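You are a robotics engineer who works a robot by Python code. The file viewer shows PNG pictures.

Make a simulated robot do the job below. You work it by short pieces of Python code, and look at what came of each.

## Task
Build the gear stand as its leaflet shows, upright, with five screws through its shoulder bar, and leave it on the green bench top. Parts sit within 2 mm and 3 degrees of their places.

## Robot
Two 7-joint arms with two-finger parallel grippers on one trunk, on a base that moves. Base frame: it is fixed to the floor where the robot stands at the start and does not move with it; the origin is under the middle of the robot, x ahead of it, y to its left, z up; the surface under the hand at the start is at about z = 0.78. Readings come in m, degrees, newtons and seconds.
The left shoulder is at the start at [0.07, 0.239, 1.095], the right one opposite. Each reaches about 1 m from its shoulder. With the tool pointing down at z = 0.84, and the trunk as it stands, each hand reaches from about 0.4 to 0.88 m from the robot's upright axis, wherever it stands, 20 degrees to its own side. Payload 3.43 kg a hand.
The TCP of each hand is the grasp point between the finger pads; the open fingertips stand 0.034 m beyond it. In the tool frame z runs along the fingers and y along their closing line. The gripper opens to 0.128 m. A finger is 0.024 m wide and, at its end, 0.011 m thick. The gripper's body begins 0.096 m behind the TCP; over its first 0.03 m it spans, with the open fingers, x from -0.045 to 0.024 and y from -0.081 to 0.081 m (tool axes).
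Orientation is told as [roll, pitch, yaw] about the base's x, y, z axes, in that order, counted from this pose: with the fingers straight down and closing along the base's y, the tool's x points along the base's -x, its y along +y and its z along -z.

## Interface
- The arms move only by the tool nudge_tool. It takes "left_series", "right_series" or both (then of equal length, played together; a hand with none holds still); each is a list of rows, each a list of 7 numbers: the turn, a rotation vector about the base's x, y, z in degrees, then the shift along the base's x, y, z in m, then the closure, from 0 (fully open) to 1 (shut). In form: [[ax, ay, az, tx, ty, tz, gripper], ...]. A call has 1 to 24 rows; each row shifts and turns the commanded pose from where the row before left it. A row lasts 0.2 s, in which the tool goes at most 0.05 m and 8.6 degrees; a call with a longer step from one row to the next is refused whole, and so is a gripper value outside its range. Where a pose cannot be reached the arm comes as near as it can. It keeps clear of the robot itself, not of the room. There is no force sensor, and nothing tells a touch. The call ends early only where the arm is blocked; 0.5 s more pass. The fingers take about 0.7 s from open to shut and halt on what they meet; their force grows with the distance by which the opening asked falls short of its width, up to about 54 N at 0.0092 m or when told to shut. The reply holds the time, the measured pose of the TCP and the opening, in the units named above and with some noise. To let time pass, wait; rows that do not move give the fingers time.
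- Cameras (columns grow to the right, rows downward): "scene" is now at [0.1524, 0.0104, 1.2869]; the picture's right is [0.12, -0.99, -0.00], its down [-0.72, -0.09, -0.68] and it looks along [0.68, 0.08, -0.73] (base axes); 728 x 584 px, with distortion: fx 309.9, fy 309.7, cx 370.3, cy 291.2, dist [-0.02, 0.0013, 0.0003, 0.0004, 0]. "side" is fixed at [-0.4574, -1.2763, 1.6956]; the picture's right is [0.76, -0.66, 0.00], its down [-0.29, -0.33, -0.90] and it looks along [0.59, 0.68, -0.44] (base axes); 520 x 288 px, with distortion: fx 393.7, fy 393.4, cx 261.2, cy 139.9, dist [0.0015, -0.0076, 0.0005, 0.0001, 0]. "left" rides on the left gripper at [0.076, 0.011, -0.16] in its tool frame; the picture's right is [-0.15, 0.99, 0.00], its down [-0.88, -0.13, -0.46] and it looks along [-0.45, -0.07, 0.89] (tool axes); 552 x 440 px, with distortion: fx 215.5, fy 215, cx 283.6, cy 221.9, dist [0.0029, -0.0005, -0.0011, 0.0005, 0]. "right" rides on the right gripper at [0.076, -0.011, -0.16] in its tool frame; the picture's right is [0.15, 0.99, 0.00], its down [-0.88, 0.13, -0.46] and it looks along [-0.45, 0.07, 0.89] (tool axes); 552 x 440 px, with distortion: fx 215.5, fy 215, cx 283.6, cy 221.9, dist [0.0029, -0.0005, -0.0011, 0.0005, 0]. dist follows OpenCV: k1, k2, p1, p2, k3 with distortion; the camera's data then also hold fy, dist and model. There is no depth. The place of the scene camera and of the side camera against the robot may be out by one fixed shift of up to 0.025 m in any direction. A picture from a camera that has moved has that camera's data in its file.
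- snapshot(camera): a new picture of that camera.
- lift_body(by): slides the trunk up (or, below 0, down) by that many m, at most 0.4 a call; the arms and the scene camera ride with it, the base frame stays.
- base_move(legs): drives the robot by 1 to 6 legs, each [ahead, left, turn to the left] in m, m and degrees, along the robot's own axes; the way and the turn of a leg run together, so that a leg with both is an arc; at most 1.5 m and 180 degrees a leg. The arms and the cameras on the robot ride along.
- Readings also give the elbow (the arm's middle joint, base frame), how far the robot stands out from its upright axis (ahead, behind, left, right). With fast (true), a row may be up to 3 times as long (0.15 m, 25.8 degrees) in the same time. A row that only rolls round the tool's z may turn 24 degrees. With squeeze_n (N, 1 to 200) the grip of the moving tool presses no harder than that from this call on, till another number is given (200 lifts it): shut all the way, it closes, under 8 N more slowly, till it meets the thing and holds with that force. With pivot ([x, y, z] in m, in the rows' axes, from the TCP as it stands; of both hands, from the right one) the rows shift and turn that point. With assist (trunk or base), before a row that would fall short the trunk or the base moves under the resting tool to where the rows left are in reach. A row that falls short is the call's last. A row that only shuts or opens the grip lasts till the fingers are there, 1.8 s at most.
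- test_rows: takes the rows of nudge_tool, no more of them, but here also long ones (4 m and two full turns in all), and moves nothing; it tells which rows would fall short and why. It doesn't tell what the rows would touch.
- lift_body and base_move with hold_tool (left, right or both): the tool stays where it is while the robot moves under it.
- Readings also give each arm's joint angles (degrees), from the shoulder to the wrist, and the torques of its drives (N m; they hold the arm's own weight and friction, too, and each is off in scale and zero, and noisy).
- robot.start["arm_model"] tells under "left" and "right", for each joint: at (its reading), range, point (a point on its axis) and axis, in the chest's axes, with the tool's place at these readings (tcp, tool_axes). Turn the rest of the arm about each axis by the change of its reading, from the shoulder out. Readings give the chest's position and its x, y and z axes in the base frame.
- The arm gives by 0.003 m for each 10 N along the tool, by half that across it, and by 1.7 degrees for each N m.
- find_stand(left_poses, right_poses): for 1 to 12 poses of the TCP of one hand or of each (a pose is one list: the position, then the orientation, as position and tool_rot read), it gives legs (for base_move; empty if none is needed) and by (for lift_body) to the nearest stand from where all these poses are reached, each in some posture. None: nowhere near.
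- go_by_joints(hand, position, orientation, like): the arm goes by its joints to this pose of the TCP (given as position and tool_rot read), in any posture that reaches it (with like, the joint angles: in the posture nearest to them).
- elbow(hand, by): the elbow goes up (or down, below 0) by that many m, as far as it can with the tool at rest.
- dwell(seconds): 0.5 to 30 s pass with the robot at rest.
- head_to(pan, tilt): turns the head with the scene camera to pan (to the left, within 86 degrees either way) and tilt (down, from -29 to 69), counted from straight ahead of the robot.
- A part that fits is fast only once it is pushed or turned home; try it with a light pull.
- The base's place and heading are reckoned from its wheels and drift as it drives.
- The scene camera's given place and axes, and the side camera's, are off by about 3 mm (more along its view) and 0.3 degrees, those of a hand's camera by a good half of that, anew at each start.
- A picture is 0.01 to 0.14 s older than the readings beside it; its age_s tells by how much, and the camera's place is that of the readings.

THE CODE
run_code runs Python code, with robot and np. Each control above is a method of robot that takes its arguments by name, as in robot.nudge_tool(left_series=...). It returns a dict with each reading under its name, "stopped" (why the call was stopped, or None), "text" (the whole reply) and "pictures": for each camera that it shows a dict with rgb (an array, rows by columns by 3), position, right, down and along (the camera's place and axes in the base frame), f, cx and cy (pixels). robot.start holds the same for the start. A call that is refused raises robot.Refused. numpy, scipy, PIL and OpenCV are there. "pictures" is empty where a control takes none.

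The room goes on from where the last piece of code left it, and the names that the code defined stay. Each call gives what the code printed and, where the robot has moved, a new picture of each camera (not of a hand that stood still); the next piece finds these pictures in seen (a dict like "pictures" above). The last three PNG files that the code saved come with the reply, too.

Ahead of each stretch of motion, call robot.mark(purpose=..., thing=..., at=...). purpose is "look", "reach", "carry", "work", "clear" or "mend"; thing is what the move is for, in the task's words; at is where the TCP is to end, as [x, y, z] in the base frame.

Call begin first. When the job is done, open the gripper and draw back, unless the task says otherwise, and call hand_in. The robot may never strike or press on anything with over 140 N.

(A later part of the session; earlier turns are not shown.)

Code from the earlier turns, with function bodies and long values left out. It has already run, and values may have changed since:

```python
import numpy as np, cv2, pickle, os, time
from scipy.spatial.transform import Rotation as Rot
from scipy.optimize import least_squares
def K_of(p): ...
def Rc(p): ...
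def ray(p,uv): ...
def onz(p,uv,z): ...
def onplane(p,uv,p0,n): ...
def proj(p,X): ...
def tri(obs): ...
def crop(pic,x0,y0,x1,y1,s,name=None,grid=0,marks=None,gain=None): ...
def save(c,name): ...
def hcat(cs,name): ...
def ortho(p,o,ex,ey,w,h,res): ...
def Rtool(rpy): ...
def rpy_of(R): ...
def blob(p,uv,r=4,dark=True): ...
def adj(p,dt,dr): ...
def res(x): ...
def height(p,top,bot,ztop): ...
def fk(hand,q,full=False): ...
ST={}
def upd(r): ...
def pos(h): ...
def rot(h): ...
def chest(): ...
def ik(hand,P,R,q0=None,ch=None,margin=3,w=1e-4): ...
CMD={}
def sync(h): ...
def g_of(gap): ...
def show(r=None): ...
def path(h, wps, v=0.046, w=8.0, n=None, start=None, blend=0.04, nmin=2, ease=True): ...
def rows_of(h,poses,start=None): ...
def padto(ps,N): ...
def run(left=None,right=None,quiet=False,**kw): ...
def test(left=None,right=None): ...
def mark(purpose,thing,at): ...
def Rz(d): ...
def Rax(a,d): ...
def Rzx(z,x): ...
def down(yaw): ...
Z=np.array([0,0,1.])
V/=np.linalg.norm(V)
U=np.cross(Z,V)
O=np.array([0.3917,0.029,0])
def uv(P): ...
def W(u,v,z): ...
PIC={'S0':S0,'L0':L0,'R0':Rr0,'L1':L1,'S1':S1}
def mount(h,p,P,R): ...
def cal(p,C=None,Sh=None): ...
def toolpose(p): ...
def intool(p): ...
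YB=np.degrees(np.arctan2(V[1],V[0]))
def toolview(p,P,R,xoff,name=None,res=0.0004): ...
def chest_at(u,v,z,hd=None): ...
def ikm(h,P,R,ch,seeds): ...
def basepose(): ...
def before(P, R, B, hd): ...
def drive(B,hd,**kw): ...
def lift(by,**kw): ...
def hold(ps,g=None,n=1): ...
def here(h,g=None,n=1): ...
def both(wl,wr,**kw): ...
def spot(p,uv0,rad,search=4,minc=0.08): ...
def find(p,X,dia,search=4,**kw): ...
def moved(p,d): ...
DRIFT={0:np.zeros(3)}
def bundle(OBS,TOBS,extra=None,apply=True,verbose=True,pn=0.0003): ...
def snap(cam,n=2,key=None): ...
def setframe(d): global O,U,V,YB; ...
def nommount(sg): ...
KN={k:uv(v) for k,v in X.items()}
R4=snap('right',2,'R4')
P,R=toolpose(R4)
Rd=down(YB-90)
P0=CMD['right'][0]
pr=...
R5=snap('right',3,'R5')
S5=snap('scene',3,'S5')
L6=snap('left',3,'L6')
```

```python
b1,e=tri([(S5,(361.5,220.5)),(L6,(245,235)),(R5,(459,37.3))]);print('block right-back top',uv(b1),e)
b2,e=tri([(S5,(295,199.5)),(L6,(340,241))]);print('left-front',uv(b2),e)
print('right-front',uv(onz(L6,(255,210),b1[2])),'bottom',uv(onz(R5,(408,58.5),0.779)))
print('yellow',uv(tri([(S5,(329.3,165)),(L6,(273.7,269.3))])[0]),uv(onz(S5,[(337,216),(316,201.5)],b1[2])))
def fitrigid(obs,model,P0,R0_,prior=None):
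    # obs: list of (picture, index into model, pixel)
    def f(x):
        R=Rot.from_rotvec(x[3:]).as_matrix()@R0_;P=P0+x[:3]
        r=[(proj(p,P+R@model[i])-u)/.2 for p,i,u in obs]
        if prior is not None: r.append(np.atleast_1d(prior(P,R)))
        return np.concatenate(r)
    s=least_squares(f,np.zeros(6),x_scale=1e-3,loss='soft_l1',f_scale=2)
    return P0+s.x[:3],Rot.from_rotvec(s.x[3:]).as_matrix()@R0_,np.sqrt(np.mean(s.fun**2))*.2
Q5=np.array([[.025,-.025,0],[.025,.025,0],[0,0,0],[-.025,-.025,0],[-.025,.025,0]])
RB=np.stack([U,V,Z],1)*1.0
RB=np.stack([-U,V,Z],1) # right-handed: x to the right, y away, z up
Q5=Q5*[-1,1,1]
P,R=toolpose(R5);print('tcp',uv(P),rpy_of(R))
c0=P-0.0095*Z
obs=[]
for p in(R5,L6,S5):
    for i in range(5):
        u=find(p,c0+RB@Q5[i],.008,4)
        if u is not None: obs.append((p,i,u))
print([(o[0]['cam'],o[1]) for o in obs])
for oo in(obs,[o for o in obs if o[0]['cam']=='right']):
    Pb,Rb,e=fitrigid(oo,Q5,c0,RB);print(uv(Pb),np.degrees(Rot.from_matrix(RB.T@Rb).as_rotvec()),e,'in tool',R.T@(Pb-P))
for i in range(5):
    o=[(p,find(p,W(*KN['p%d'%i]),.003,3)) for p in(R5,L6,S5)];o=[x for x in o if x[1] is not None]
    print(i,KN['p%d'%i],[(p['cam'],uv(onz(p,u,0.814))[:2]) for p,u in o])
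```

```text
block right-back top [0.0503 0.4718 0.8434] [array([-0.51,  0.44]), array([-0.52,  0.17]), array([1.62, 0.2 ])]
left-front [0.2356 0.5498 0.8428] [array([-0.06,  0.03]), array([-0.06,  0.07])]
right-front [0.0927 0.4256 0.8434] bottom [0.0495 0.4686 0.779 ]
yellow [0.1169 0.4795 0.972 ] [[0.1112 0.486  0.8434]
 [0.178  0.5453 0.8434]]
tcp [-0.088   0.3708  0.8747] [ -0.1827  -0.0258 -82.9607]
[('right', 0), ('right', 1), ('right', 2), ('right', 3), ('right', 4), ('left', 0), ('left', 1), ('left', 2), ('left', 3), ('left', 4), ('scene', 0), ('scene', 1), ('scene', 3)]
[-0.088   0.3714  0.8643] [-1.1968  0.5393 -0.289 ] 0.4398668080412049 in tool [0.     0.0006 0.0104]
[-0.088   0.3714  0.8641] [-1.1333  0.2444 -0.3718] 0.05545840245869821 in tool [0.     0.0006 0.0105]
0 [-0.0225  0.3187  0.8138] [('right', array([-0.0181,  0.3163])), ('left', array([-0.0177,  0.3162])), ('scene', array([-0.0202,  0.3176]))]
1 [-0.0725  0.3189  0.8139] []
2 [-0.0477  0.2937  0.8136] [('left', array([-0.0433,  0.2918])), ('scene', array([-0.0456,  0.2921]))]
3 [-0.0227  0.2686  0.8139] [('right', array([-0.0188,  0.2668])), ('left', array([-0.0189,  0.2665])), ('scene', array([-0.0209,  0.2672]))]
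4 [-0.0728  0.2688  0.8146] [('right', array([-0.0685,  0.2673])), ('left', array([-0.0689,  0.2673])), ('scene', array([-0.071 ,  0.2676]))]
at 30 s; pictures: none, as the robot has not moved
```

```python
lib6=r'''
from scipy.ndimage import map_coordinates, gaussian_filter1d
def edgepts(p,A,B,n=20,search=4,ming=6):
    ts=np.linspace(0,1,n);X=np.array(A)+ts[:,None]*(np.array(B)-A);u=proj(p,X);u2=proj(p,X+1e-3*(np.array(B)-A));out=[]
    im=(p['rgb'].astype(np.float32)/255)**1.5*255
    for a,b,t in zip(u,u2,ts):
        if not(search+2<a[0]<im.shape[1]-search-3 and search+2<a[1]<im.shape[0]-search-3): continue
        d=(b-a)/np.linalg.norm(b-a);nn=np.array([-d[1],d[0]]);s=np.arange(-search-1.5,search+1.51,.25)
        pr=0
        for o in(-1.5,-.5,.5,1.5):
            q=a+o*d+s[:,None]*nn
            pr=pr+np.stack([map_coordinates(im[...,c],[q[:,1],q[:,0]],order=1) for c in range(3)],1)/4
        g=np.linalg.norm(gaussian_filter1d(pr,2.5,axis=0,order=1,mode='nearest'),axis=1)*4
        k=g[6:-6].argmax()+6
        if g[k]<ming or k in(6,len(s)-7): continue
        den=g[k-1]-2*g[k]+g[k+1];off=.5*(g[k-1]-g[k+1])/den if den<0 else 0
        out.append(a+(s[k]+off*.25)*nn)
    return np.array(out).reshape(-1,2)
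def linefit(X):
    X=np.array(X);keep=np.ones(len(X),bool)
    for it in range(4):
        c=X[keep].mean(0);d=np.linalg.svd(X[keep]-c)[2][0];e=np.linalg.norm(np.cross(X-c,d),axis=1);keep=e<=max(2.5*np.median(e),1e-4)
    return c,d,e[keep].std()
# ---- boxes: (centre, axes, half sizes)
def box(c,R,size): return (np.array(c,float),np.array(R,float),np.array(size,float)/2)
def RBn(): return np.stack([-U,V,Z],1)
def bbox(u0,u1,v0,v1,z0,z1,yaw=0): return box(W((u0+u1)/2,(v0+v1)/2,(z0+z1)/2),Rz(yaw)@RBn(),[abs(u1-u0),abs(v1-v0),abs(z1-z0)])
def sep(a,b):
    d=b[0]-a[0];ax=[a[1].T,b[1].T];c=np.cross(a[1].T[:,None],b[1].T[None]).reshape(-1,3);n=np.linalg.norm(c,axis=1)
    A=np.vstack(ax+[c[n>1e-3]/n[n>1e-3,None]])
    return (np.abs(A@d)-np.abs(A@a[1])@a[2]-np.abs(A@b[1])@b[2]).max()
def handboxes(h,P,R,g,gapmin=0):
    gp=max(0.128*(1-g),gapmin)/2;sg=1 if h=='left' else -1;o={}
    def B(x0,x1,y0,y1,z0,z1): return box(P+R@np.array([x0+x1,y0+y1,z0+z1])/2,R,np.abs([x1-x0,y1-y0,z1-z0]))
    for s in(1,-1):
        o['tip%+d'%s]=B(-.012,.012,s*gp,s*(gp+.011),-.005,.034);o['fin%+d'%s]=B(-.012,.012,s*gp,s*(gp+.017),-.11,-.005)
    o['body']=B(-.026,.026,-.065,.065,-.145,-.096);o['aux']=B(-.047,-.024,-.018,.018,-.135,-.096)
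    o['wrist']=B(-.045,.045,-.045,.045,-.28,-.145);o['cam']=B(.03,.103,sg*.011-.022,sg*.011+.022,-.195,-.145)
    return o
HELD={'left':{},'right':{}};GAPMIN={'left':0,'right':0}
def attach(h,name,b,pose=None):
    P,R=pose or CMD[h];HELD[h][name]=(R.T@(b[0]-P),R.T@b[1],b[2])
def allboxes(h,P,R,g):
    o=handboxes(h,P,R,g,GAPMIN[h])
    for n,b in HELD[h].items(): o[n]=(P+R@b[0],R@b[1],b[2])
    return o
OBST={}
def check(left=None,right=None,lim=0.02,skip=()):
    d={h:(p or here(h)) for h,p in(('left',left),('right',right))};N=max(len(p) for p in d.values())
    d={h:here(h)+padto(p,N) for h,p in d.items()};res={}
    ob={n:(f() if callable(f) else f) for n,f in OBST.items() if n not in skip}
    for i in range(N):
        for t in(0.33,0.67,1):
            bx={}
            for h,p in d.items():
                a,b=p[i],p[i+1];bx[h]=allboxes(h,a[0]+t*(b[0]-a[0]),Rot.from_rotvec(t*Rot.from_matrix(b[1]@a[1].T).as_rotvec()).as_matrix()@a[1],a[2]+t*(b[2]-a[2]))
            prs=[(h[0]+'.'+n,b,m,o) for h,mv in(('left',left),('right',right)) if mv for n,b in bx[h].items() for m,o in ob.items()]+[('l.'+n,b,'r.'+m,o) for n,b in bx['left'].items() for m,o in bx['right'].items()]
            for n,b,m,o in prs:
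                if np.linalg.norm(b[0]-o[0])>np.linalg.norm(b[2])+np.linalg.norm(o[2])+lim: continue
                s=sep(b,o)
                if s<lim and s<res.get((n,m),(9,))[0]-2e-4: res[(n,m)]=(s,i)
    print('rows',N,'near:',', '.join('%s/%s %.0f@%d'%(k[0],k[1],v[0]*1e3,v[1]) for k,v in sorted(res.items(),key=lambda x:x[1][0])))
    return res
ZB=0.779
OBST.update(bench=lambda:bbox(-.547,.545,-.003,.596,.756,ZB),wall=lambda:bbox(-2,2,.597,.7,0,2),blue=lambda:bbox(-1.6,-.555,-.02,.597,.1,.885),
 holder=lambda:bbox(-.53,-.315,.078,.143,ZB,.851),base=lambda:bbox(-.531,-.170,.3615,.4515,ZB,.814),cap=lambda:bbox(-.53,-.37,.2395,.3295,ZB,.814,5),
 footA=lambda:bbox(.309,.399,.062,.342,ZB,.814,-2.7),footB=lambda:bbox(.431,.521,.063,.343,ZB,.814,-2.7))
'''
open('lib6.py','w').write(lib6);exec(lib6)
for p in(R5,L6,S5):
    o=[]
    for du in(.045,-.045):
        e=edgepts(p,W(-0.046+du,0.0,.814),W(-0.0435+du,0.28,.814),30,4)
        c,d,s_=linefit(uv(onz(p,e,.814)));d=d*np.sign(d[1]);o.append((round(c[0]+(0.2918-c[1])*d[0]/d[1],4),round(np.degrees(np.arctan2(d[0],d[1])),2),len(e),round(s_,5)))
    print(p['cam'],o)
for du in(.045,-.045):
    e=edgepts(R5,Pb+Rb@[-.11,du,0],Pb+Rb@[-.02,du,0],20,3);Y=onplane(R5,e,Pb,Rb[:,2]);c,d,s_=linefit(uv(Y));print('bar edge',c,np.degrees(np.arctan(-d[1]/d[0])))
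for n in['cap1','cap2','foot1a','base1']:
    print(n,KN[n],[(p['cam'],uv(onz(p,u,.814))[:2]) for p in(S5,L6,cal(PIC['S4']),cal(PIC['L5'])) for u in[find(p,W(*KN[n]),.008)] if u is not None])
```

```text
right [(np.float64(0.001), np.float64(0.79), 16, np.float64(2e-05)), (np.float64(-0.0878), np.float64(0.75), 20, np.float64(4e-05))]
left [(np.float64(0.0017), np.float64(0.99), 22, np.float64(3e-05)), (np.float64(-0.0877), np.float64(0.94), 25, np.float64(4e-05))]
scene [(np.float64(-0.001), np.float64(0.92), 30, np.float64(8e-05)), (np.float64(-0.0898), np.float64(0.99), 30, np.float64(0.0))]
bar edge [-0.0232  0.4162  0.8635] -0.14644154711904195
bar edge [-0.0125  0.327   0.8654] -0.07507024987728478
cap1 [-0.475   0.286   0.8128] [('scene', array([-0.4743,  0.285 ])), ('scene', array([-0.4741,  0.2851]))]
cap2 [-0.4251  0.2819  0.8128] [('scene', array([-0.4246,  0.2809])), ('scene', array([-0.4242,  0.281 ])), ('left', array([-0.4243,  0.2816]))]
foot1a [0.3546 0.2276 0.814 ] [('scene', array([0.3545, 0.2276])), ('left', array([0.3564, 0.227 ])), ('scene', array([0.3547, 0.2272])), ('left', array([0.3547, 0.2274]))]
base1 [-0.3805  0.4062  0.8133] [('scene', array([-0.3802,  0.406 ])), ('scene', array([-0.38  ,  0.4055])), ('left', array([-0.3801,  0.4057]))]
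at 30 s; pictures: none, as the robot has not moved
```

```python
def rep(keys):
    for k in keys:
        p=cal(PIC[k]);u=find(p,W(*KN['foot1a']),.008) if p['cam']!='right' else find(p,W(-0.0188,0.2668,.814),.003)
        print(k,uv(PIC[k]['position']),np.degrees(Rot.from_matrix(Rc(PIC[k])@Rc(PIC[keys[0]]).T).as_rotvec()).round(3),u,PIC[k]['age_s'],uv(onz(p,u,.814)))
r=upd(robot.dwell(seconds=0.5));show(r);print(r['pictures'].keys())
L7=snap('left',2,'L7');S6=snap('scene',2,'S6');R6=snap('right',2,'R6')
rep(['L5','L6','L7']);rep(['S4','S5','S6']);rep(['R5','R6'])
```

```text
left [0.7257 0.247  1.07  ] [-0.1, 0.0, -3.0] gap 0.0797 err mm [ 0.8  1.9 -1.1] deg [-0.1  0.1 -0. ] q [111.4, 36.1, -89.7, 85.4, 106.3, -103.8, 41.0]
right [ 0.7744 -0.0152  0.8758] [-0.1, -0.1, -83.0] gap 0.0886 err mm [ 1.8  0.1 -0.2] deg [-0.1  0.1 -0. ] q [95.0, 16.3, -93.5, 83.2, -85.2, 88.5, -23.1]
t 30.8 chest [0.1222, -0.0664, 1.0863] base [0.1172, -0.0648, 7.2]
dict_keys([])
L5 [0.199  0.2842 1.2308] [0. 0. 0.] [370.9053  36.2291] 0.098 [0.3547 0.2274 0.814 ]
L6 [0.2003 0.2845 1.23  ] [0.116 0.025 0.032] [370.597   35.9249] 0.109 [0.3564 0.227  0.814 ]
L7 [0.1991 0.2843 1.2297] [0.13  0.005 0.043] [370.6342  35.8315] 0.084 [0.3552 0.2269 0.814 ]
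S4 [-0.0483 -0.1333  1.2815] [0. 0. 0.] [195.1145 294.4529] 0.096 [0.3547 0.2272 0.814 ]
S5 [-0.0476 -0.1322  1.2788] [-0.031  0.05   0.003] [194.7041 293.4862] 0.108 [0.3545 0.2276 0.814 ]
S6 [-0.0475 -0.1322  1.2788] [-0.037  0.051 -0.002] [194.6598 293.5048] 0.082 [0.3545 0.2275 0.814 ]
R5 [-0.0119  0.3601  1.0347] [0. 0. 0.] [181.6035 103.0422] 0.11 [-0.0188  0.2668  0.814 ]
R6 [-0.0117  0.3601  1.0345] [-0.022 -0.001  0.023] [180.9254 103.2275] 0.085 [-0.0189  0.2662  0.814 ]
at 31 s; pictures: scene, side
```

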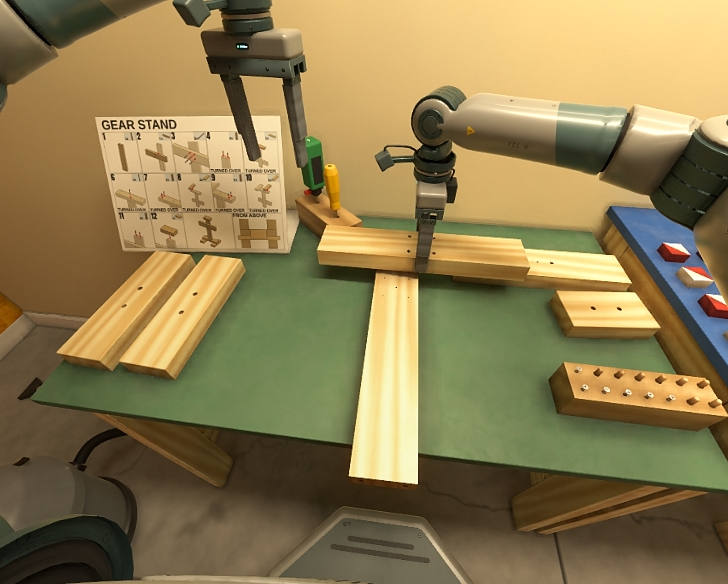

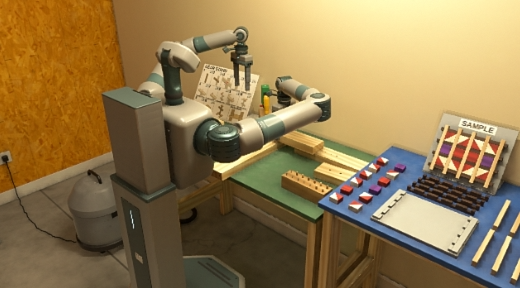

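```python
def holes_fit2d(p,c,ang,z,dia,model=Q5,search=4):
    Rm=Rz(ang)@RBn();a=[];b=[]
    for m in model:
        u=find(p,c+Rm@m,dia,search)
        if u is not None: a.append(m[:2]);b.append((RBn().T@(onz(p,u,z)-O))[:2])
    a=np.array(a);b=np.array(b);A=a-a.mean(0);B=b-b.mean(0)
    th=np.arctan2((A[:,0]*B[:,1]-A[:,1]*B[:,0]).sum(),(A*B).sum());R2_=Rz(np.degrees(th))[:2,:2]
    t=b.mean(0)-R2_@a.mean(0);sc=np.sqrt((B**2).sum()/(A**2).sum())
    return np.array([-t[0],t[1],z]),np.degrees(th),len(a),sc
PIL={}
for p in(R6,L7,S6):
    PIL[p['cam']]=holes_fit2d(p,W(-0.0438,0.2917,.814),0.8,.814,.003,search=2)
    print(p['cam'],'pilot',PIL[p['cam']],'bar',holes_fit2d(p,Pb,0,.864,.008))
L5c=cal(PIC['L5']);c5=holes_fit2d(L5c,W(*KN['p2']),.2,.814,.003,search=2)
e=edgepts(L5c,W(-0.08,0.436,.814),W(-0.02,0.436,.814),10,4);print('top end',uv(onz(L5c,e,.814))[:,1]-c5[0][1],c5)
bc=(uv(b1)+uv(b2))/2;print(bc)
OBST.update(block=lambda:bbox(bc[0]-.096,bc[0]+.096,bc[1]-.032,bc[1]+.032,ZB,.844,-41.5),
 yellow=lambda:bbox(.097,.135,.463,.50,.844,.975),driver=lambda:bbox(.14,.22,.50,.58,.844,1.0),
 leaf=lambda:box(W(.436,.466,.91),Rz(5.5)@Rax(U,30)@RBn(),[.42,.01,.30]),
 post=lambda:bbox(-.0895,-.0005,-.052,.434,ZB,.814,0.85))
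print(uv(OBST['leaf']()[0]+OBST['leaf']()[1]@[0,0,.15]))
attach('right','bar',box(Pb-0.0175*Z,RBn(),[.42,.09,.035]),toolpose(R5));GAPMIN['right']=0.089
bar=holes_fit2d(R6,Pb,0,.864,.008)[0];d=W(*PIL['right'][0])-W(*bar)+0.038*Z;print(d)
P0,R0_=CMD['right']
pr=path('right',[(P0-0.045*V,),(P0+d*[1,1,0]-0.003*Z,Rz(0.92)@Rax(-U,0.6)@R0_),(P0+d,)],v=0.02,blend=0.012)
check(right=pr);
```

```text
right pilot (array([-0.0436,  0.2914,  0.814 ]), np.float64(0.596301633746979), 5, np.float64(0.9969527183473506)) bar (array([-0.0878,  0.3713,  0.864 ]), np.float64(-0.09116649663180387), 5, np.float64(0.9981499879776933))
left pilot (array([-0.0442,  0.2918,  0.814 ]), np.float64(1.074845079000639), 4, np.float64(0.9957225474869877)) bar (array([-0.088 ,  0.3718,  0.864 ]), np.float64(0.1144016238454098), 5, np.float64(0.9927078332487904))
scene pilot (array([-0.0456,  0.2923,  0.814 ]), np.float64(0.5991301765349373), 3, np.float64(0.997619834877216)) bar (array([-0.0898,  0.3732,  0.864 ]), np.float64(-0.026027769657730297), 3, np.float64(1.007497429542006))
top end [0.1402 0.1403 0.1402 0.1404 0.1405 0.1403 0.14   0.1399 0.14   0.139 ] (array([-0.0478,  0.2936,  0.814 ]), np.float64(0.3471009949558311), 5, np.float64(1.0069298706610321))
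[0.143  0.5108 0.8431]
[0.4432 0.5407 1.0399]
[-0.0847  0.0341 -0.012 ]
rows 8 near: r.bar/post 4@7, r.bar/block 8@0, r.bar/base 14@5, r.tip-1/post 15@7, r.tip+1/post 16@7
at 31 s; pictures: none, as the robot has not moved
```

```python
r=run(right=pr)
R7=snap('right',3,'R7');L8=snap('left',3,'L8');S7=snap('scene',3,'S7')
def crossalign(p,zb,guess):
    bar=holes_fit2d(p,W(guess[0],guess[1],zb),0.8,zb,.008)
    o=[];an=[]
    for du in(.045,-.045):
        e=np.vstack([edgepts(p,W(-0.0465+du,0.10,.814),W(-0.0445+du,0.215,.814),14,3),edgepts(p,W(-0.0425+du,0.385,.814),W(-0.042+du,0.425,.814),8,3)])
        c,d,s_=linefit(uv(onz(p,e,.814)));d=d*np.sign(d[1]);o.append(c[0]+(bar[0][1]-c[1])*d[0]/d[1]);an.append(np.degrees(np.arctan2(d[0],d[1])))
    e=edgepts(p,W(-0.075,0.432,.814),W(-0.01,0.432,.814),12,4);te=uv(onz(p,e,.814))[:,1]
    print(p['cam'],'bar',bar,'| post u',np.mean(o).round(4),'w',np.diff(o).round(4),'ang',np.round(an,2),'v',(np.median(te)-0.1402).round(4),te.std().round(4),len(te))
for p in(R7,L8,S7): crossalign(p,0.852,(-0.044,0.292))
```

```text
left [0.7258 0.2469 1.0699] [-0.1, 0.0, -3.0] gap 0.0797 err mm [ 0.9  1.8 -1.2] deg [-0.1  0.1 -0. ] q [111.0, 36.4, -90.2, 86.0, 106.1, -103.0, 41.1]
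right [0.6874 0.0188 0.8634] [0.5, 0.3, -81.7] gap 0.0886 err mm [-0.5  0.1 -0.6] deg [0.3 0.1 0.3] q [93.8, 14.9, -93.8, 97.1, -87.4, 86.4, -8.8]
t 32.7 chest [0.1224, -0.065, 1.0948] base [0.1172, -0.0648, 7.2]
right bar (array([-0.0453,  0.2934,  0.852 ]), np.float64(0.9711172372284756), 5, np.float64(0.9933700935589873)) | post u -0.0448 w [-0.0882] ang [0.81 0.76] v 0.2911 0.0003 12
left bar (array([-0.0451,  0.2927,  0.852 ]), np.float64(1.105627435656072), 5, np.float64(0.9948719777948443)) | post u -0.044 w [-0.0891] ang [0.95 0.96] v 0.2913 0.0004 12
scene bar (array([-0.0459,  0.2943,  0.852 ]), np.float64(1.1847923133710716), 4, np.float64(0.9942751743578699)) | post u -0.0444 w [-0.0867] ang [0.93 1.97] v 0.2931 0.0015 12
at 33 s; pictures: scene, right, side
```

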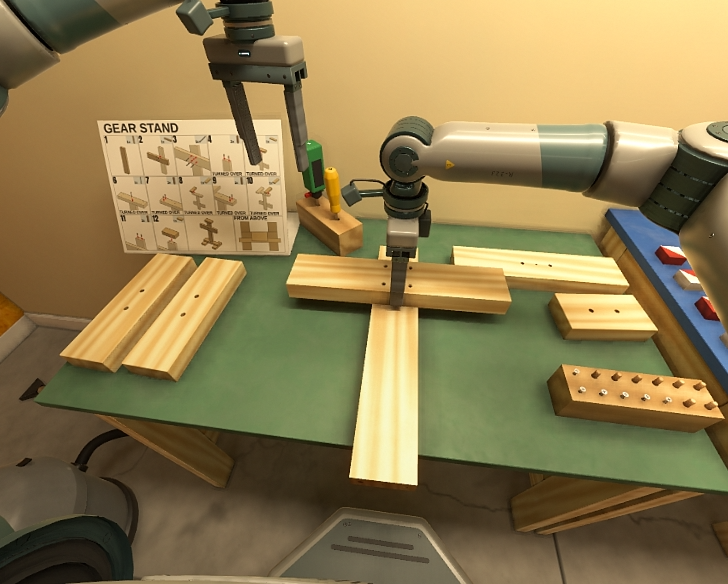

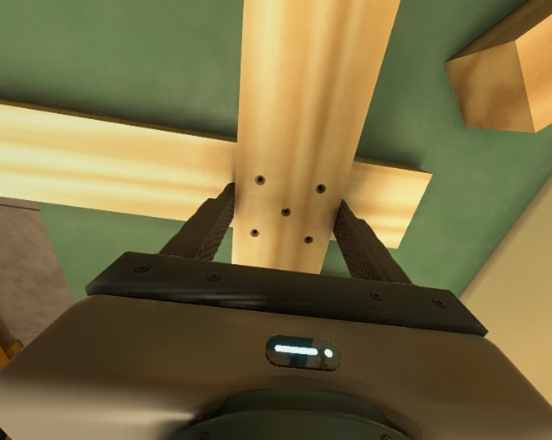

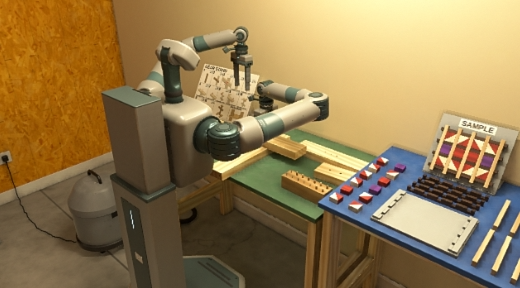

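```python
P0,R0_=CMD['right'];R1_=Rz(-0.2)@R0_;P1=P0+0.0007*U-0.0016*V
r=run(right=[(P1,R1_,1),(P1-0.0012*Z,R1_,1),(P1-0.003*Z,R1_,1)])
R7=snap('right',3,'R8');L8=snap('left',3,'L9');S7=snap('scene',3,'S8')
for p in(R7,L8,S7): crossalign(p,0.849,(-0.044,0.292))
print(ST['right_joint torques'])
```

```text
left [0.7253 0.2471 1.0702] [-0.1, -0.1, -3.0] gap 0.0797 err mm [ 0.4  2.  -0.9] deg [-0.1  0.  -0. ] q [111.0, 36.4, -90.2, 86.0, 106.0, -103.0, 41.2]
right [0.6869 0.0201 0.8633] [0.3, -0.3, -82.1] gap 0.0886 err mm [0.7 0.9 2.3] deg [-0.3  0.3  0.1] q [93.9, 14.5, -94.0, 97.1, -87.4, 86.7, -8.1]
t 33.4 chest [0.1219, -0.0649, 1.0949] base [0.1172, -0.0648, 7.2]
right bar (array([-0.0459,  0.2918,  0.849 ]), np.float64(0.68091571577404), 5, np.float64(1.0113694620831477)) | post u -0.0452 w [-0.0888] ang [0.75 0.98] v 0.2921 0.0004 12
left bar (array([-0.0454,  0.2909,  0.849 ]), np.float64(1.035214600371062), 5, np.float64(1.0086225959721136)) | post u -0.044 w [-0.0892] ang [0.94 0.95] v 0.2913 0.0004 12
scene bar (array([-0.0449,  0.2943,  0.849 ]), np.float64(-0.13107545429550677), 4, np.float64(1.010623030894245)) | post u -0.0456 w [-0.0894] ang [0.94 0.89] v 0.2905 0.0009 12
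[28.47, -1.65, 9.06, 0.32, -0.19, -0.08, 0.21]
at 33 s; pictures: scene, side
```

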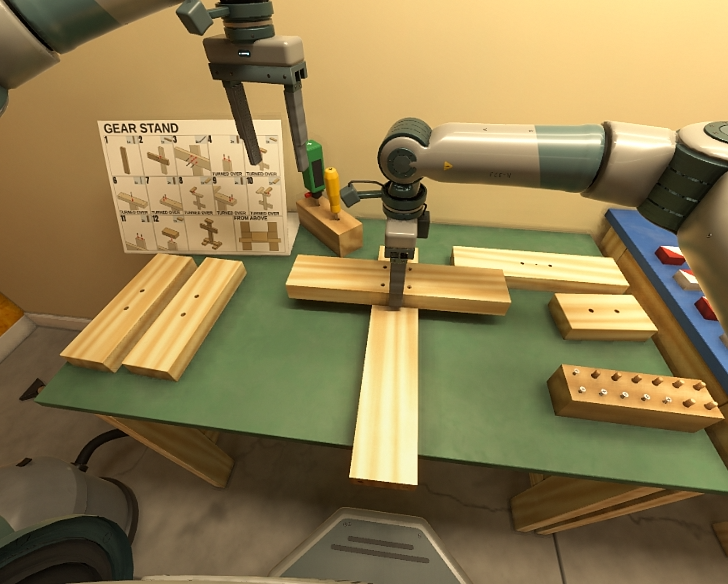

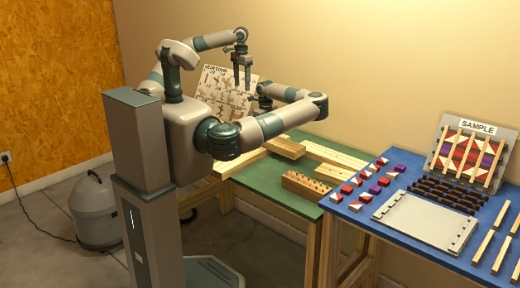

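```python
S2c=cal(PIC['S2']);setframe(np.zeros(3))
e=edgepts(S2c,W(-0.085,-0.05,.814),W(-0.015,-0.05,.814),10,3);t_=uv(onz(S2c,e,.8142));print(t_.mean(0))
e=edgepts(S2c,W(-0.085,t_[:,1].mean(),.777),W(-0.015,t_[:,1].mean(),.777),10,2,ming=2);print(uv(onplane(S2c,e,W(0,t_[:,1].mean(),0),V)))
print(uv(onplane(S2c,[(390.7,404.1),(429,403.4),(410,403.9)],W(0,t_[:,1].mean(),0),V)))
setframe(DRIFT[1])
for p in(R7,L8,S7): crossalign(p,0.852,(-0.0445,0.292))
crop(L8,100,100,330,260,6,'a.png',grid=20);crop(S7,340,235,460,330,10,'b.png',grid=10);
```

```text
[-0.0499 -0.0507  0.8142]
[[-0.0849 -0.0507  0.7777]
 [-0.0773 -0.0507  0.7768]
 [-0.0695 -0.0507  0.7769]
 [-0.0617 -0.0507  0.7767]
 [-0.0539 -0.0507  0.7772]
 [-0.0461 -0.0507  0.777 ]
 [-0.0383 -0.0507  0.7773]
 [-0.0306 -0.0507  0.7769]
 [-0.0228 -0.0507  0.7769]
 [-0.015  -0.0507  0.7768]]
[[-0.0195 -0.0507  0.7955]
 [-0.0799 -0.0507  0.7959]
 [-0.0499 -0.0507  0.7951]]
right bar (array([-0.0445,  0.2916,  0.852 ]), np.float64(0.6809157157740762), 5, np.float64(0.9937067422895873)) | post u -0.0452 w [-0.0888] ang [0.75 0.98] v 0.2921 0.0004 12
left bar (array([-0.0435,  0.2908,  0.852 ]), np.float64(1.0352146003711362), 5, np.float64(1.0006852281871974)) | post u -0.044 w [-0.0892] ang [0.94 0.95] v 0.2913 0.0004 12
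scene bar (array([-0.045 ,  0.2912,  0.852 ]), np.float64(-0.13107545429552736), 4, np.float64(1.0035226189864328)) | post u -0.0456 w [-0.0894] ang [0.94 0.89] v 0.2905 0.0009 12
at 33 s; pictures: a.png, b.png
```

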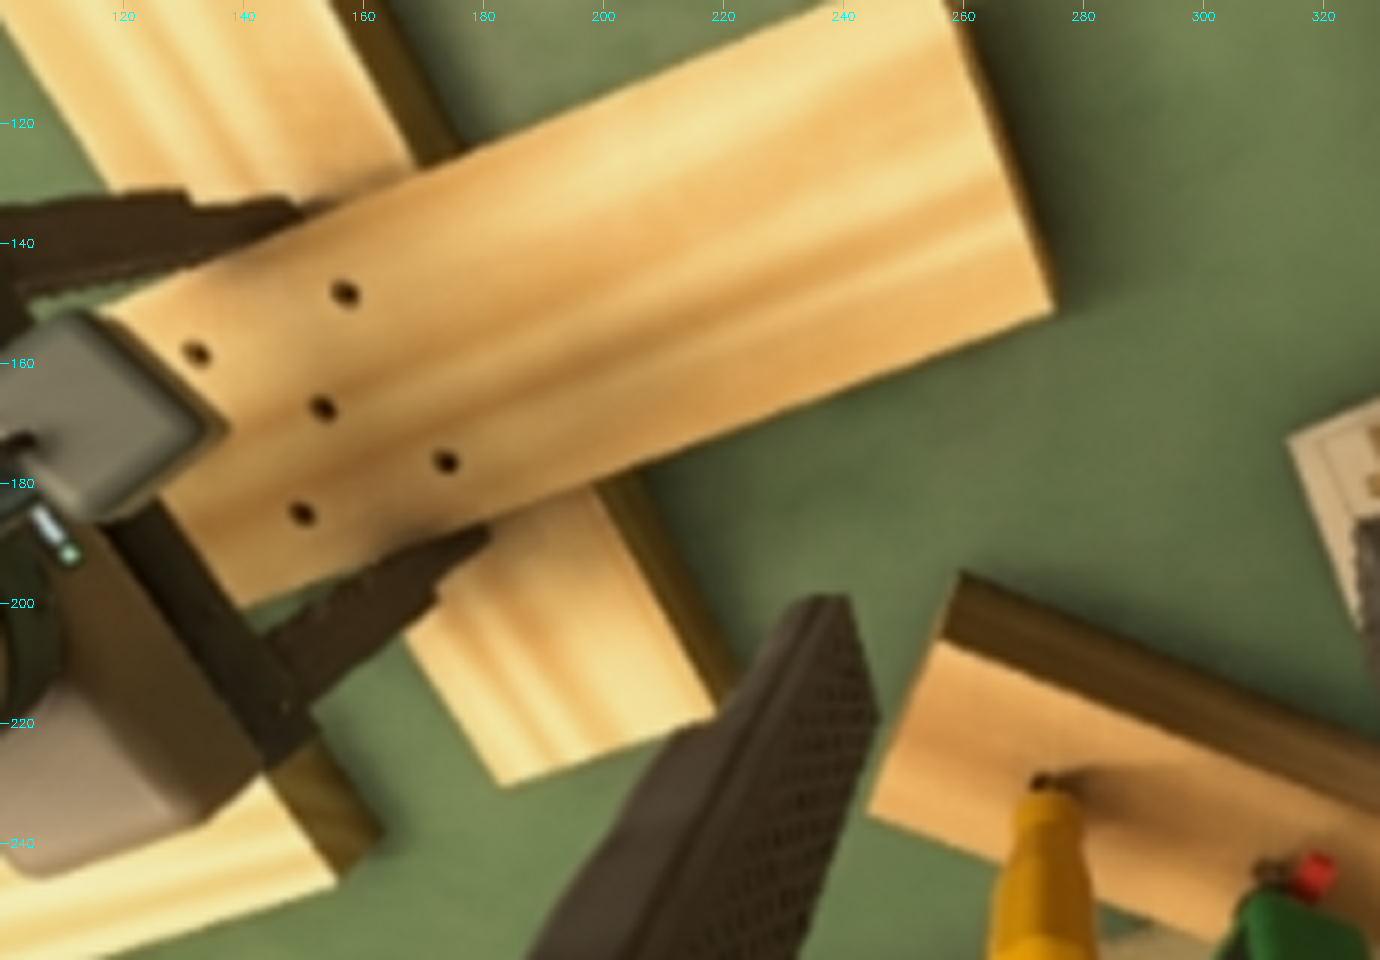

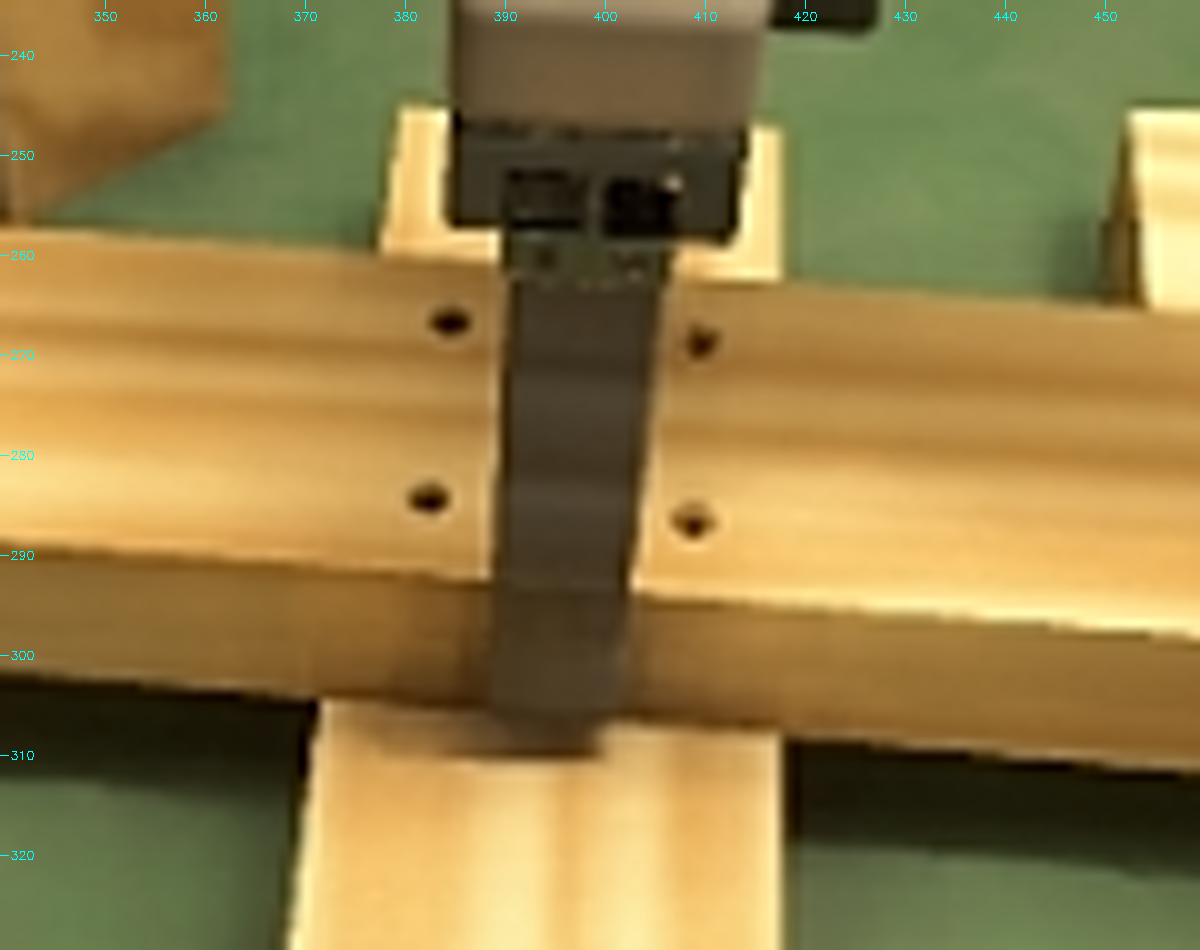

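```python
ZB=0.7765
crop(R7,430,0,552,150,6,'a.png',grid=10);crop(S7,285,130,375,265,7,'b.png',grid=10)
S4c=cal(PIC['S4']);crop(S4c,320,140,440,270,7,'c.png',grid=10);
```

```text
at 33 s; pictures: a.png, b.png, c.png
```

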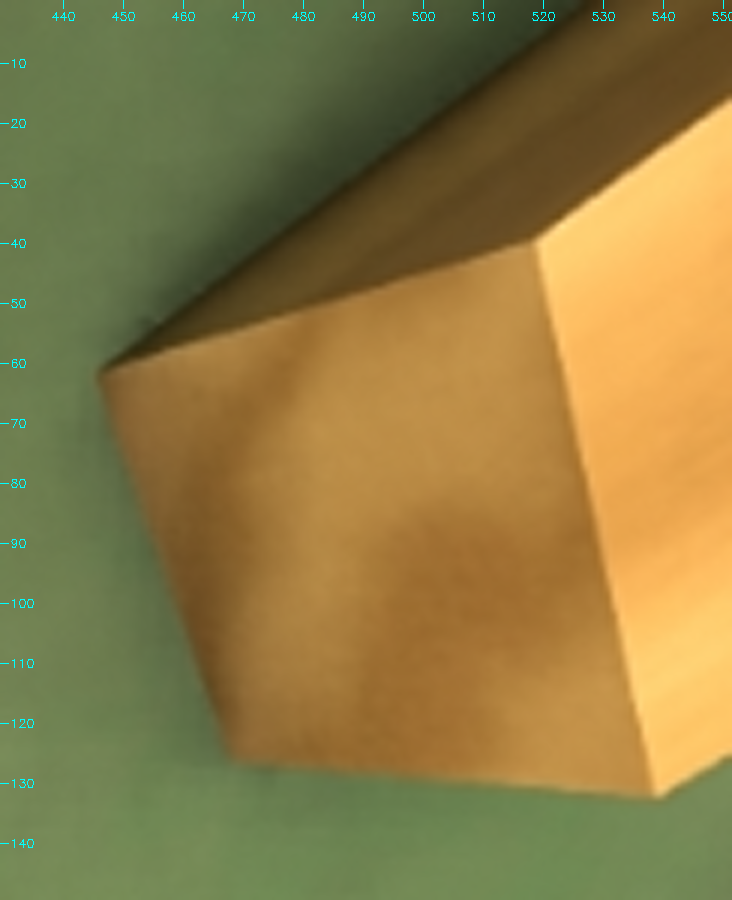

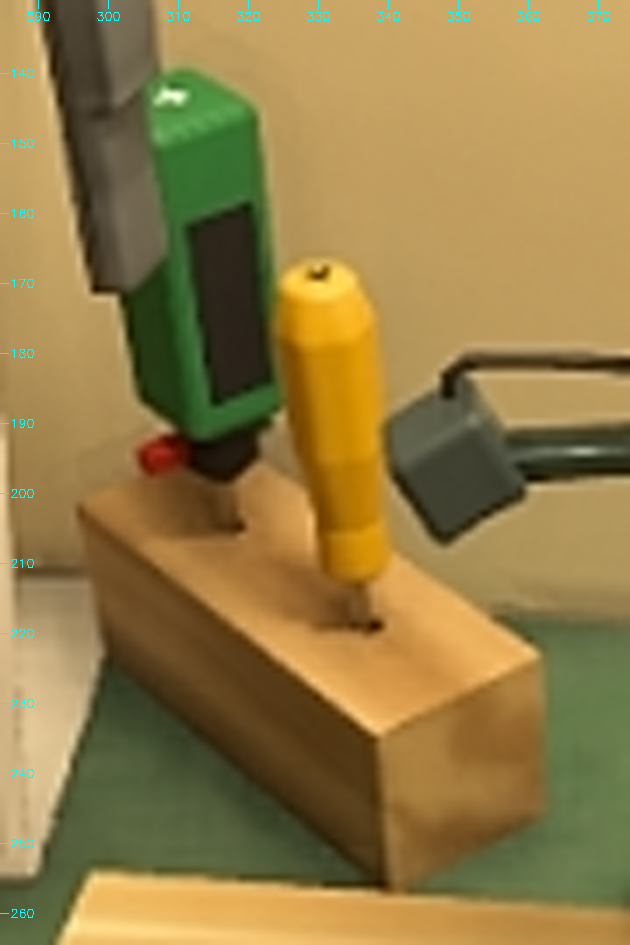

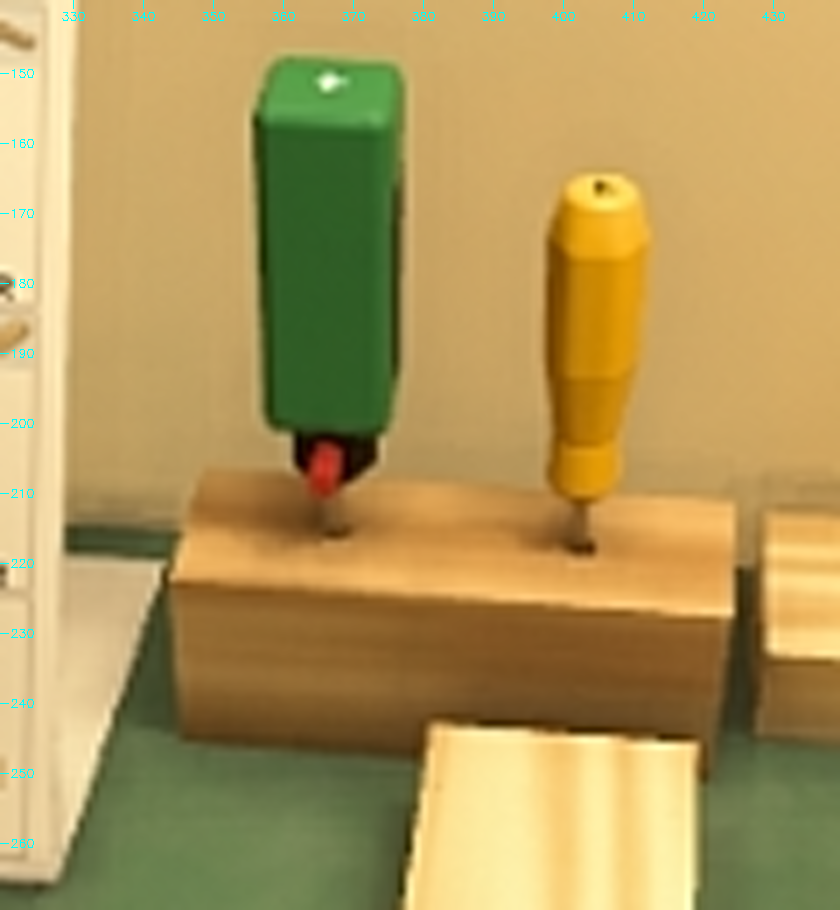

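```python
rf=tri([(R7,(518.8,39.3)),(S7,(338.7,234.7))]);rb=tri([(R7,(538.7,132.3)),(S7,(362,223.3))]);print(uv(rf[0]),rf[1],uv(rb[0]),rb[1])
zb=0.8435
lf=uv(onz(S7,(295.7,202),zb));print('bottoms',uv(onz(R7,[(445.7,61.3),(467.5,126.3)],ZB)),'lf',lf)
print('old',uv(onz(S4c,[(343.5,222.5),(424,227.7),(424.3,211.3),(348.7,206.7),(367.5,215.5),(402.2,217.8)],zb)))
print('old leaflet',uv(onz(S4c,[(327.5,265.5),(343.3,220)],ZB+.002)))
Re=(rf[0]+rb[0])/2;Re[2]=zb
a_=W(*lf)-rf[0];a_[2]=0;a_/=np.linalg.norm(a_);angb=np.degrees(np.arctan2(a_@V,a_@U));print(uv(Re),angb)
```

```text
[0.0942 0.4165 0.848 ] [array([-0.15,  0.19]), array([-0.04, -0.02])] [0.0478 0.4687 0.8466] [array([-0.  , -0.03]), array([ 0.01, -0.  ])]
bottoms [[0.095  0.4185 0.7765]
 [0.0476 0.4688 0.7765]] lf [0.235  0.5493 0.8435]
old [[ 0.0911  0.4647  0.8435]
 [-0.0994  0.4652  0.8435]
 [-0.1     0.5349  0.8435]
 [ 0.0905  0.5346  0.8435]
 [ 0.038   0.5005  0.8435]
 [-0.0469  0.5001  0.8435]]
old leaflet [[0.1187 0.3804 0.7785]
 [0.1153 0.5693 0.7785]]
[0.071  0.4426 0.8435] 43.33636013851323
at 33 s; pictures: none, as the robot has not moved
```

```python
ZB=0.7765;zb=0.8465
def blockpose(cu,cv,ang,dz=0): return W(cu,cv,ZB+.035+dz),Rz(-ang)@RBn()
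Cb,Rblk=blockpose(0.1405,0.5075,43.2)
def inblock(C,R): return {'block':box(C,R,[.19,.07,.07]),'yellow':box(C+R@[.0425,-.003,.098],R,[.038,.038,.126]),'driver':box(C+R@[-.0425,-.004,.115],R,[.046,.07,.16])}
for n,b in inblock(Cb,Rblk).items(): OBST[n]=b
OBST['shoulder']=lambda:bbox(-.2545,.1655,.247,.336,.8142,.852,0.85)
OBST['post']=lambda:bbox(-.0895,-.0005,-.052,.432,ZB,.814,0.85)
OBST['leafbase']=lambda:bbox(.228,.648,.390,.58,ZB,ZB+.005,5.5)
HELD['right']={};GAPMIN['right']=0
a_=-Rblk[:,0];tz=a_*np.sin(np.radians(30))-Z*np.cos(np.radians(30));Rg=Rzx(tz,a_)
Pg=Cb-a_*(0.095-0.032)+(0.824-Cb[2])*Z-0.034*tz
P0,R0_=CMD['right'];g1=g_of(0.108);g2=g_of(0.098)
a=here('right',g1)
pr=path('right',[(P0+0.06*Z,None,g1),(Pg-0.055*tz+0.01*Z,Rg,g2),(Pg,)],start=a[-1],v=0.03,blend=0.02)
check(right=a+pr);test(right=a+pr)
Tg=(Rblk.T@(Pg-Cb),Rblk.T@Rg)
def gp(*x): C,R=blockpose(*x);return (C+R@Tg[0],R@Tg[1],1)
sv=CMD['right'];CMD['right']=(Pg,Rg);GAPMIN['right']=.07
for n,b in inblock(Cb,Rblk).items(): attach('right',n,b)
pr2=path('right',[gp(.120,.512,34,.002),gp(.085,.515,17,.003),gp(.045,.507,4,.003),gp(-.004,.497,0,.002),gp(-.004,.497,0,0)],v=0.02,w=5,blend=0.012)
check(right=pr2,skip=('block','yellow','driver'))
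CMD['right']=sv;HELD['right']={};GAPMIN['right']=0
```

```text
rows 14 near: r.tip-1/shoulder -25@0, r.tip+1/shoulder -25@0, r.tip-1/post 12@0, r.tip+1/post 13@0, r.fin-1/shoulder 14@0, r.tip+1/block 14@11, r.fin+1/block 14@12, r.fin-1/block 14@12, r.tip-1/block 14@11, r.fin+1/shoulder 14@0
every row is in reach
rows 13 near: r.block/wall -1@0, r.block/leafbase 0@0, r.block/bench 0@0, r.driver/leaf 17@0, r.block/post 18@5, r.tip-1/post 19@12
at 33 s; pictures: scene, side
```

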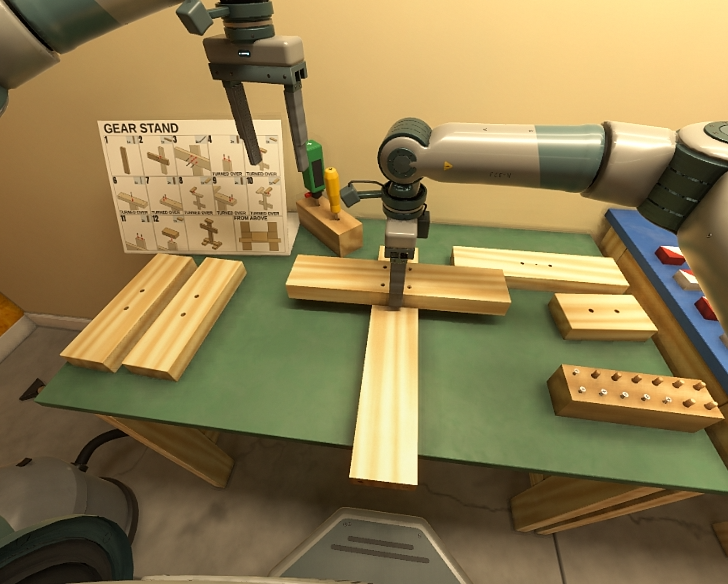

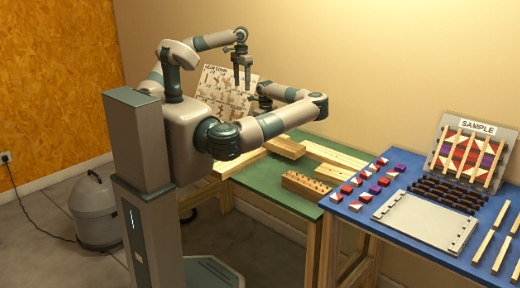

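```python
mark('clear','shoulder bar',P0+0.06*Z)
r=run(right=[(P0+0.002*Z,R0_,1)]+[(P0+0.002*Z,R0_,g1)],quiet=True)
pr=path('right',[(P0+0.065*Z,None,g1),(Pg-0.055*tz+0.012*Z,Rg,g2),(Pg,)],v=0.03,blend=0.02)
res=check(right=pr)
assert min(v[0] for v in res.values())>0.004
mark('mend','drivers block',Pg)
r=run(right=pr)
R9=snap('right',2,'R9');L10=snap('left',3,'L10');S9=snap('scene',3,'S9')
for p in(L10,S9): crossalign(p,0.852,(-0.0445,0.292))
```

```text
rows 13 near: r.tip+1/shoulder 9@0, r.tip-1/shoulder 10@0, r.tip+1/block 14@10, r.fin+1/block 14@11, r.fin-1/block 14@11, r.tip-1/block 14@10, r.tip-1/post 18@0, r.fin-1/shoulder 19@0, r.tip+1/post 19@0
left [0.7254 0.2472 1.0701] [-0.1, -0.1, -3.0] gap 0.0797 err mm [ 0.5  2.1 -1. ] deg [-0.1  0.  -0. ] q [111.2, 36.3, -90.1, 85.8, 106.2, -103.2, 41.1]
right [0.8318 0.1666 0.8532] [0.1, 30.1, -126.0] gap 0.0986 err mm [ 0.1  1.2 -0.2] deg [ 0.  -0.1  0.1] q [87.2, 5.5, -90.4, 73.9, -105.1, 60.8, 25.2]
t 37.4 chest [0.1211, -0.0647, 1.0919] base [0.1172, -0.0648, 7.2]
left bar (array([-0.0429,  0.2905,  0.852 ]), np.float64(0.6516771014183546), 5, np.float64(1.0003983099663014)) | post u -0.0438 w [-0.0892] ang [0.99 1.  ] v 0.2914 0.0054 11
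scene bar (array([-0.0447,  0.2908,  0.852 ]), np.float64(0.6922334742423589), 5, np.float64(1.0028333199697523)) | post u -0.0453 w [-0.089] ang [0.94 0.99] v 0.2923 0.0004 12
at 37 s; pictures: scene, right, side
```

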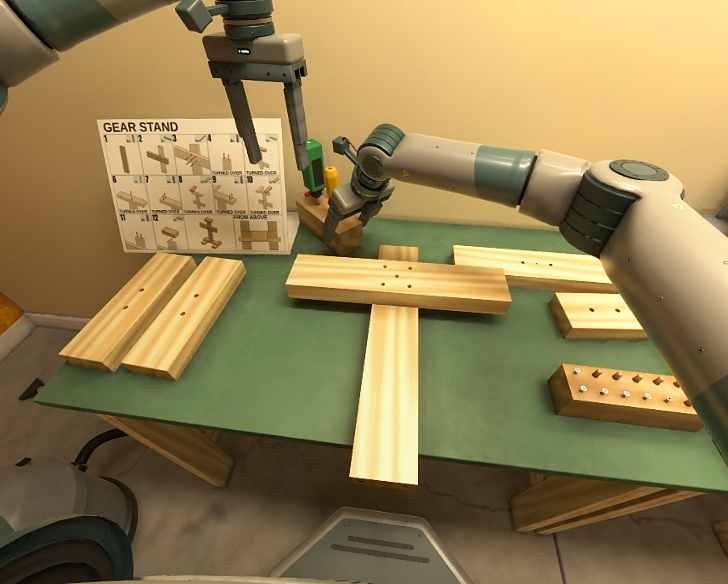

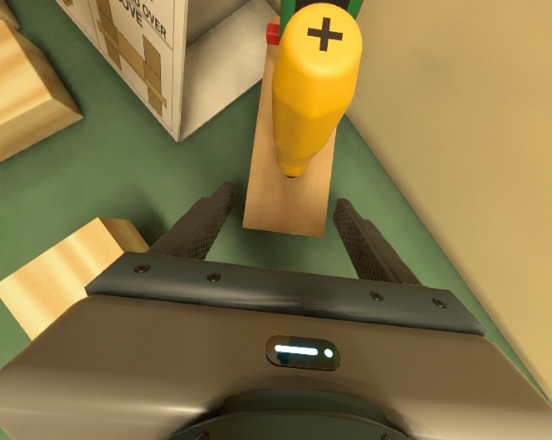

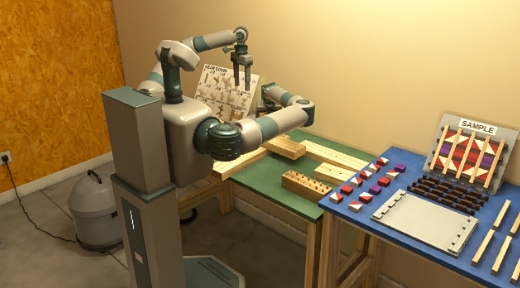

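```python
r=run(right=here('right',1.0),quiet=True);print(ST['right_finger_gap'])
mark('mend','drivers block',pr2[-1][0])
r=run(right=pr2)
R10=snap('right',2,'R10');S10=snap('scene',3,'S10');L11=snap('left',3,'L11')
```

```text
0.0697
left [0.7252 0.2466 1.0708] [-0.1, -0.1, -3.0] gap 0.0797 err mm [ 0.3  1.5 -0.3] deg [-0.1  0.  -0. ] q [111.2, 36.3, -90.1, 85.9, 106.2, -103.2, 41.1]
right [0.896  0.0094 0.8531] [-0.1, 30.1, -82.9] gap 0.0697 err mm [ 0.   3.5 -0.3] deg [0.1 0.1 0.1] q [82.9, 15.3, -78.2, 53.3, -77.2, 75.5, -55.1]
t 41.4 chest [0.1214, -0.0647, 1.092] base [0.1172, -0.0648, 7.2]
at 41 s; pictures: scene, right, side
```

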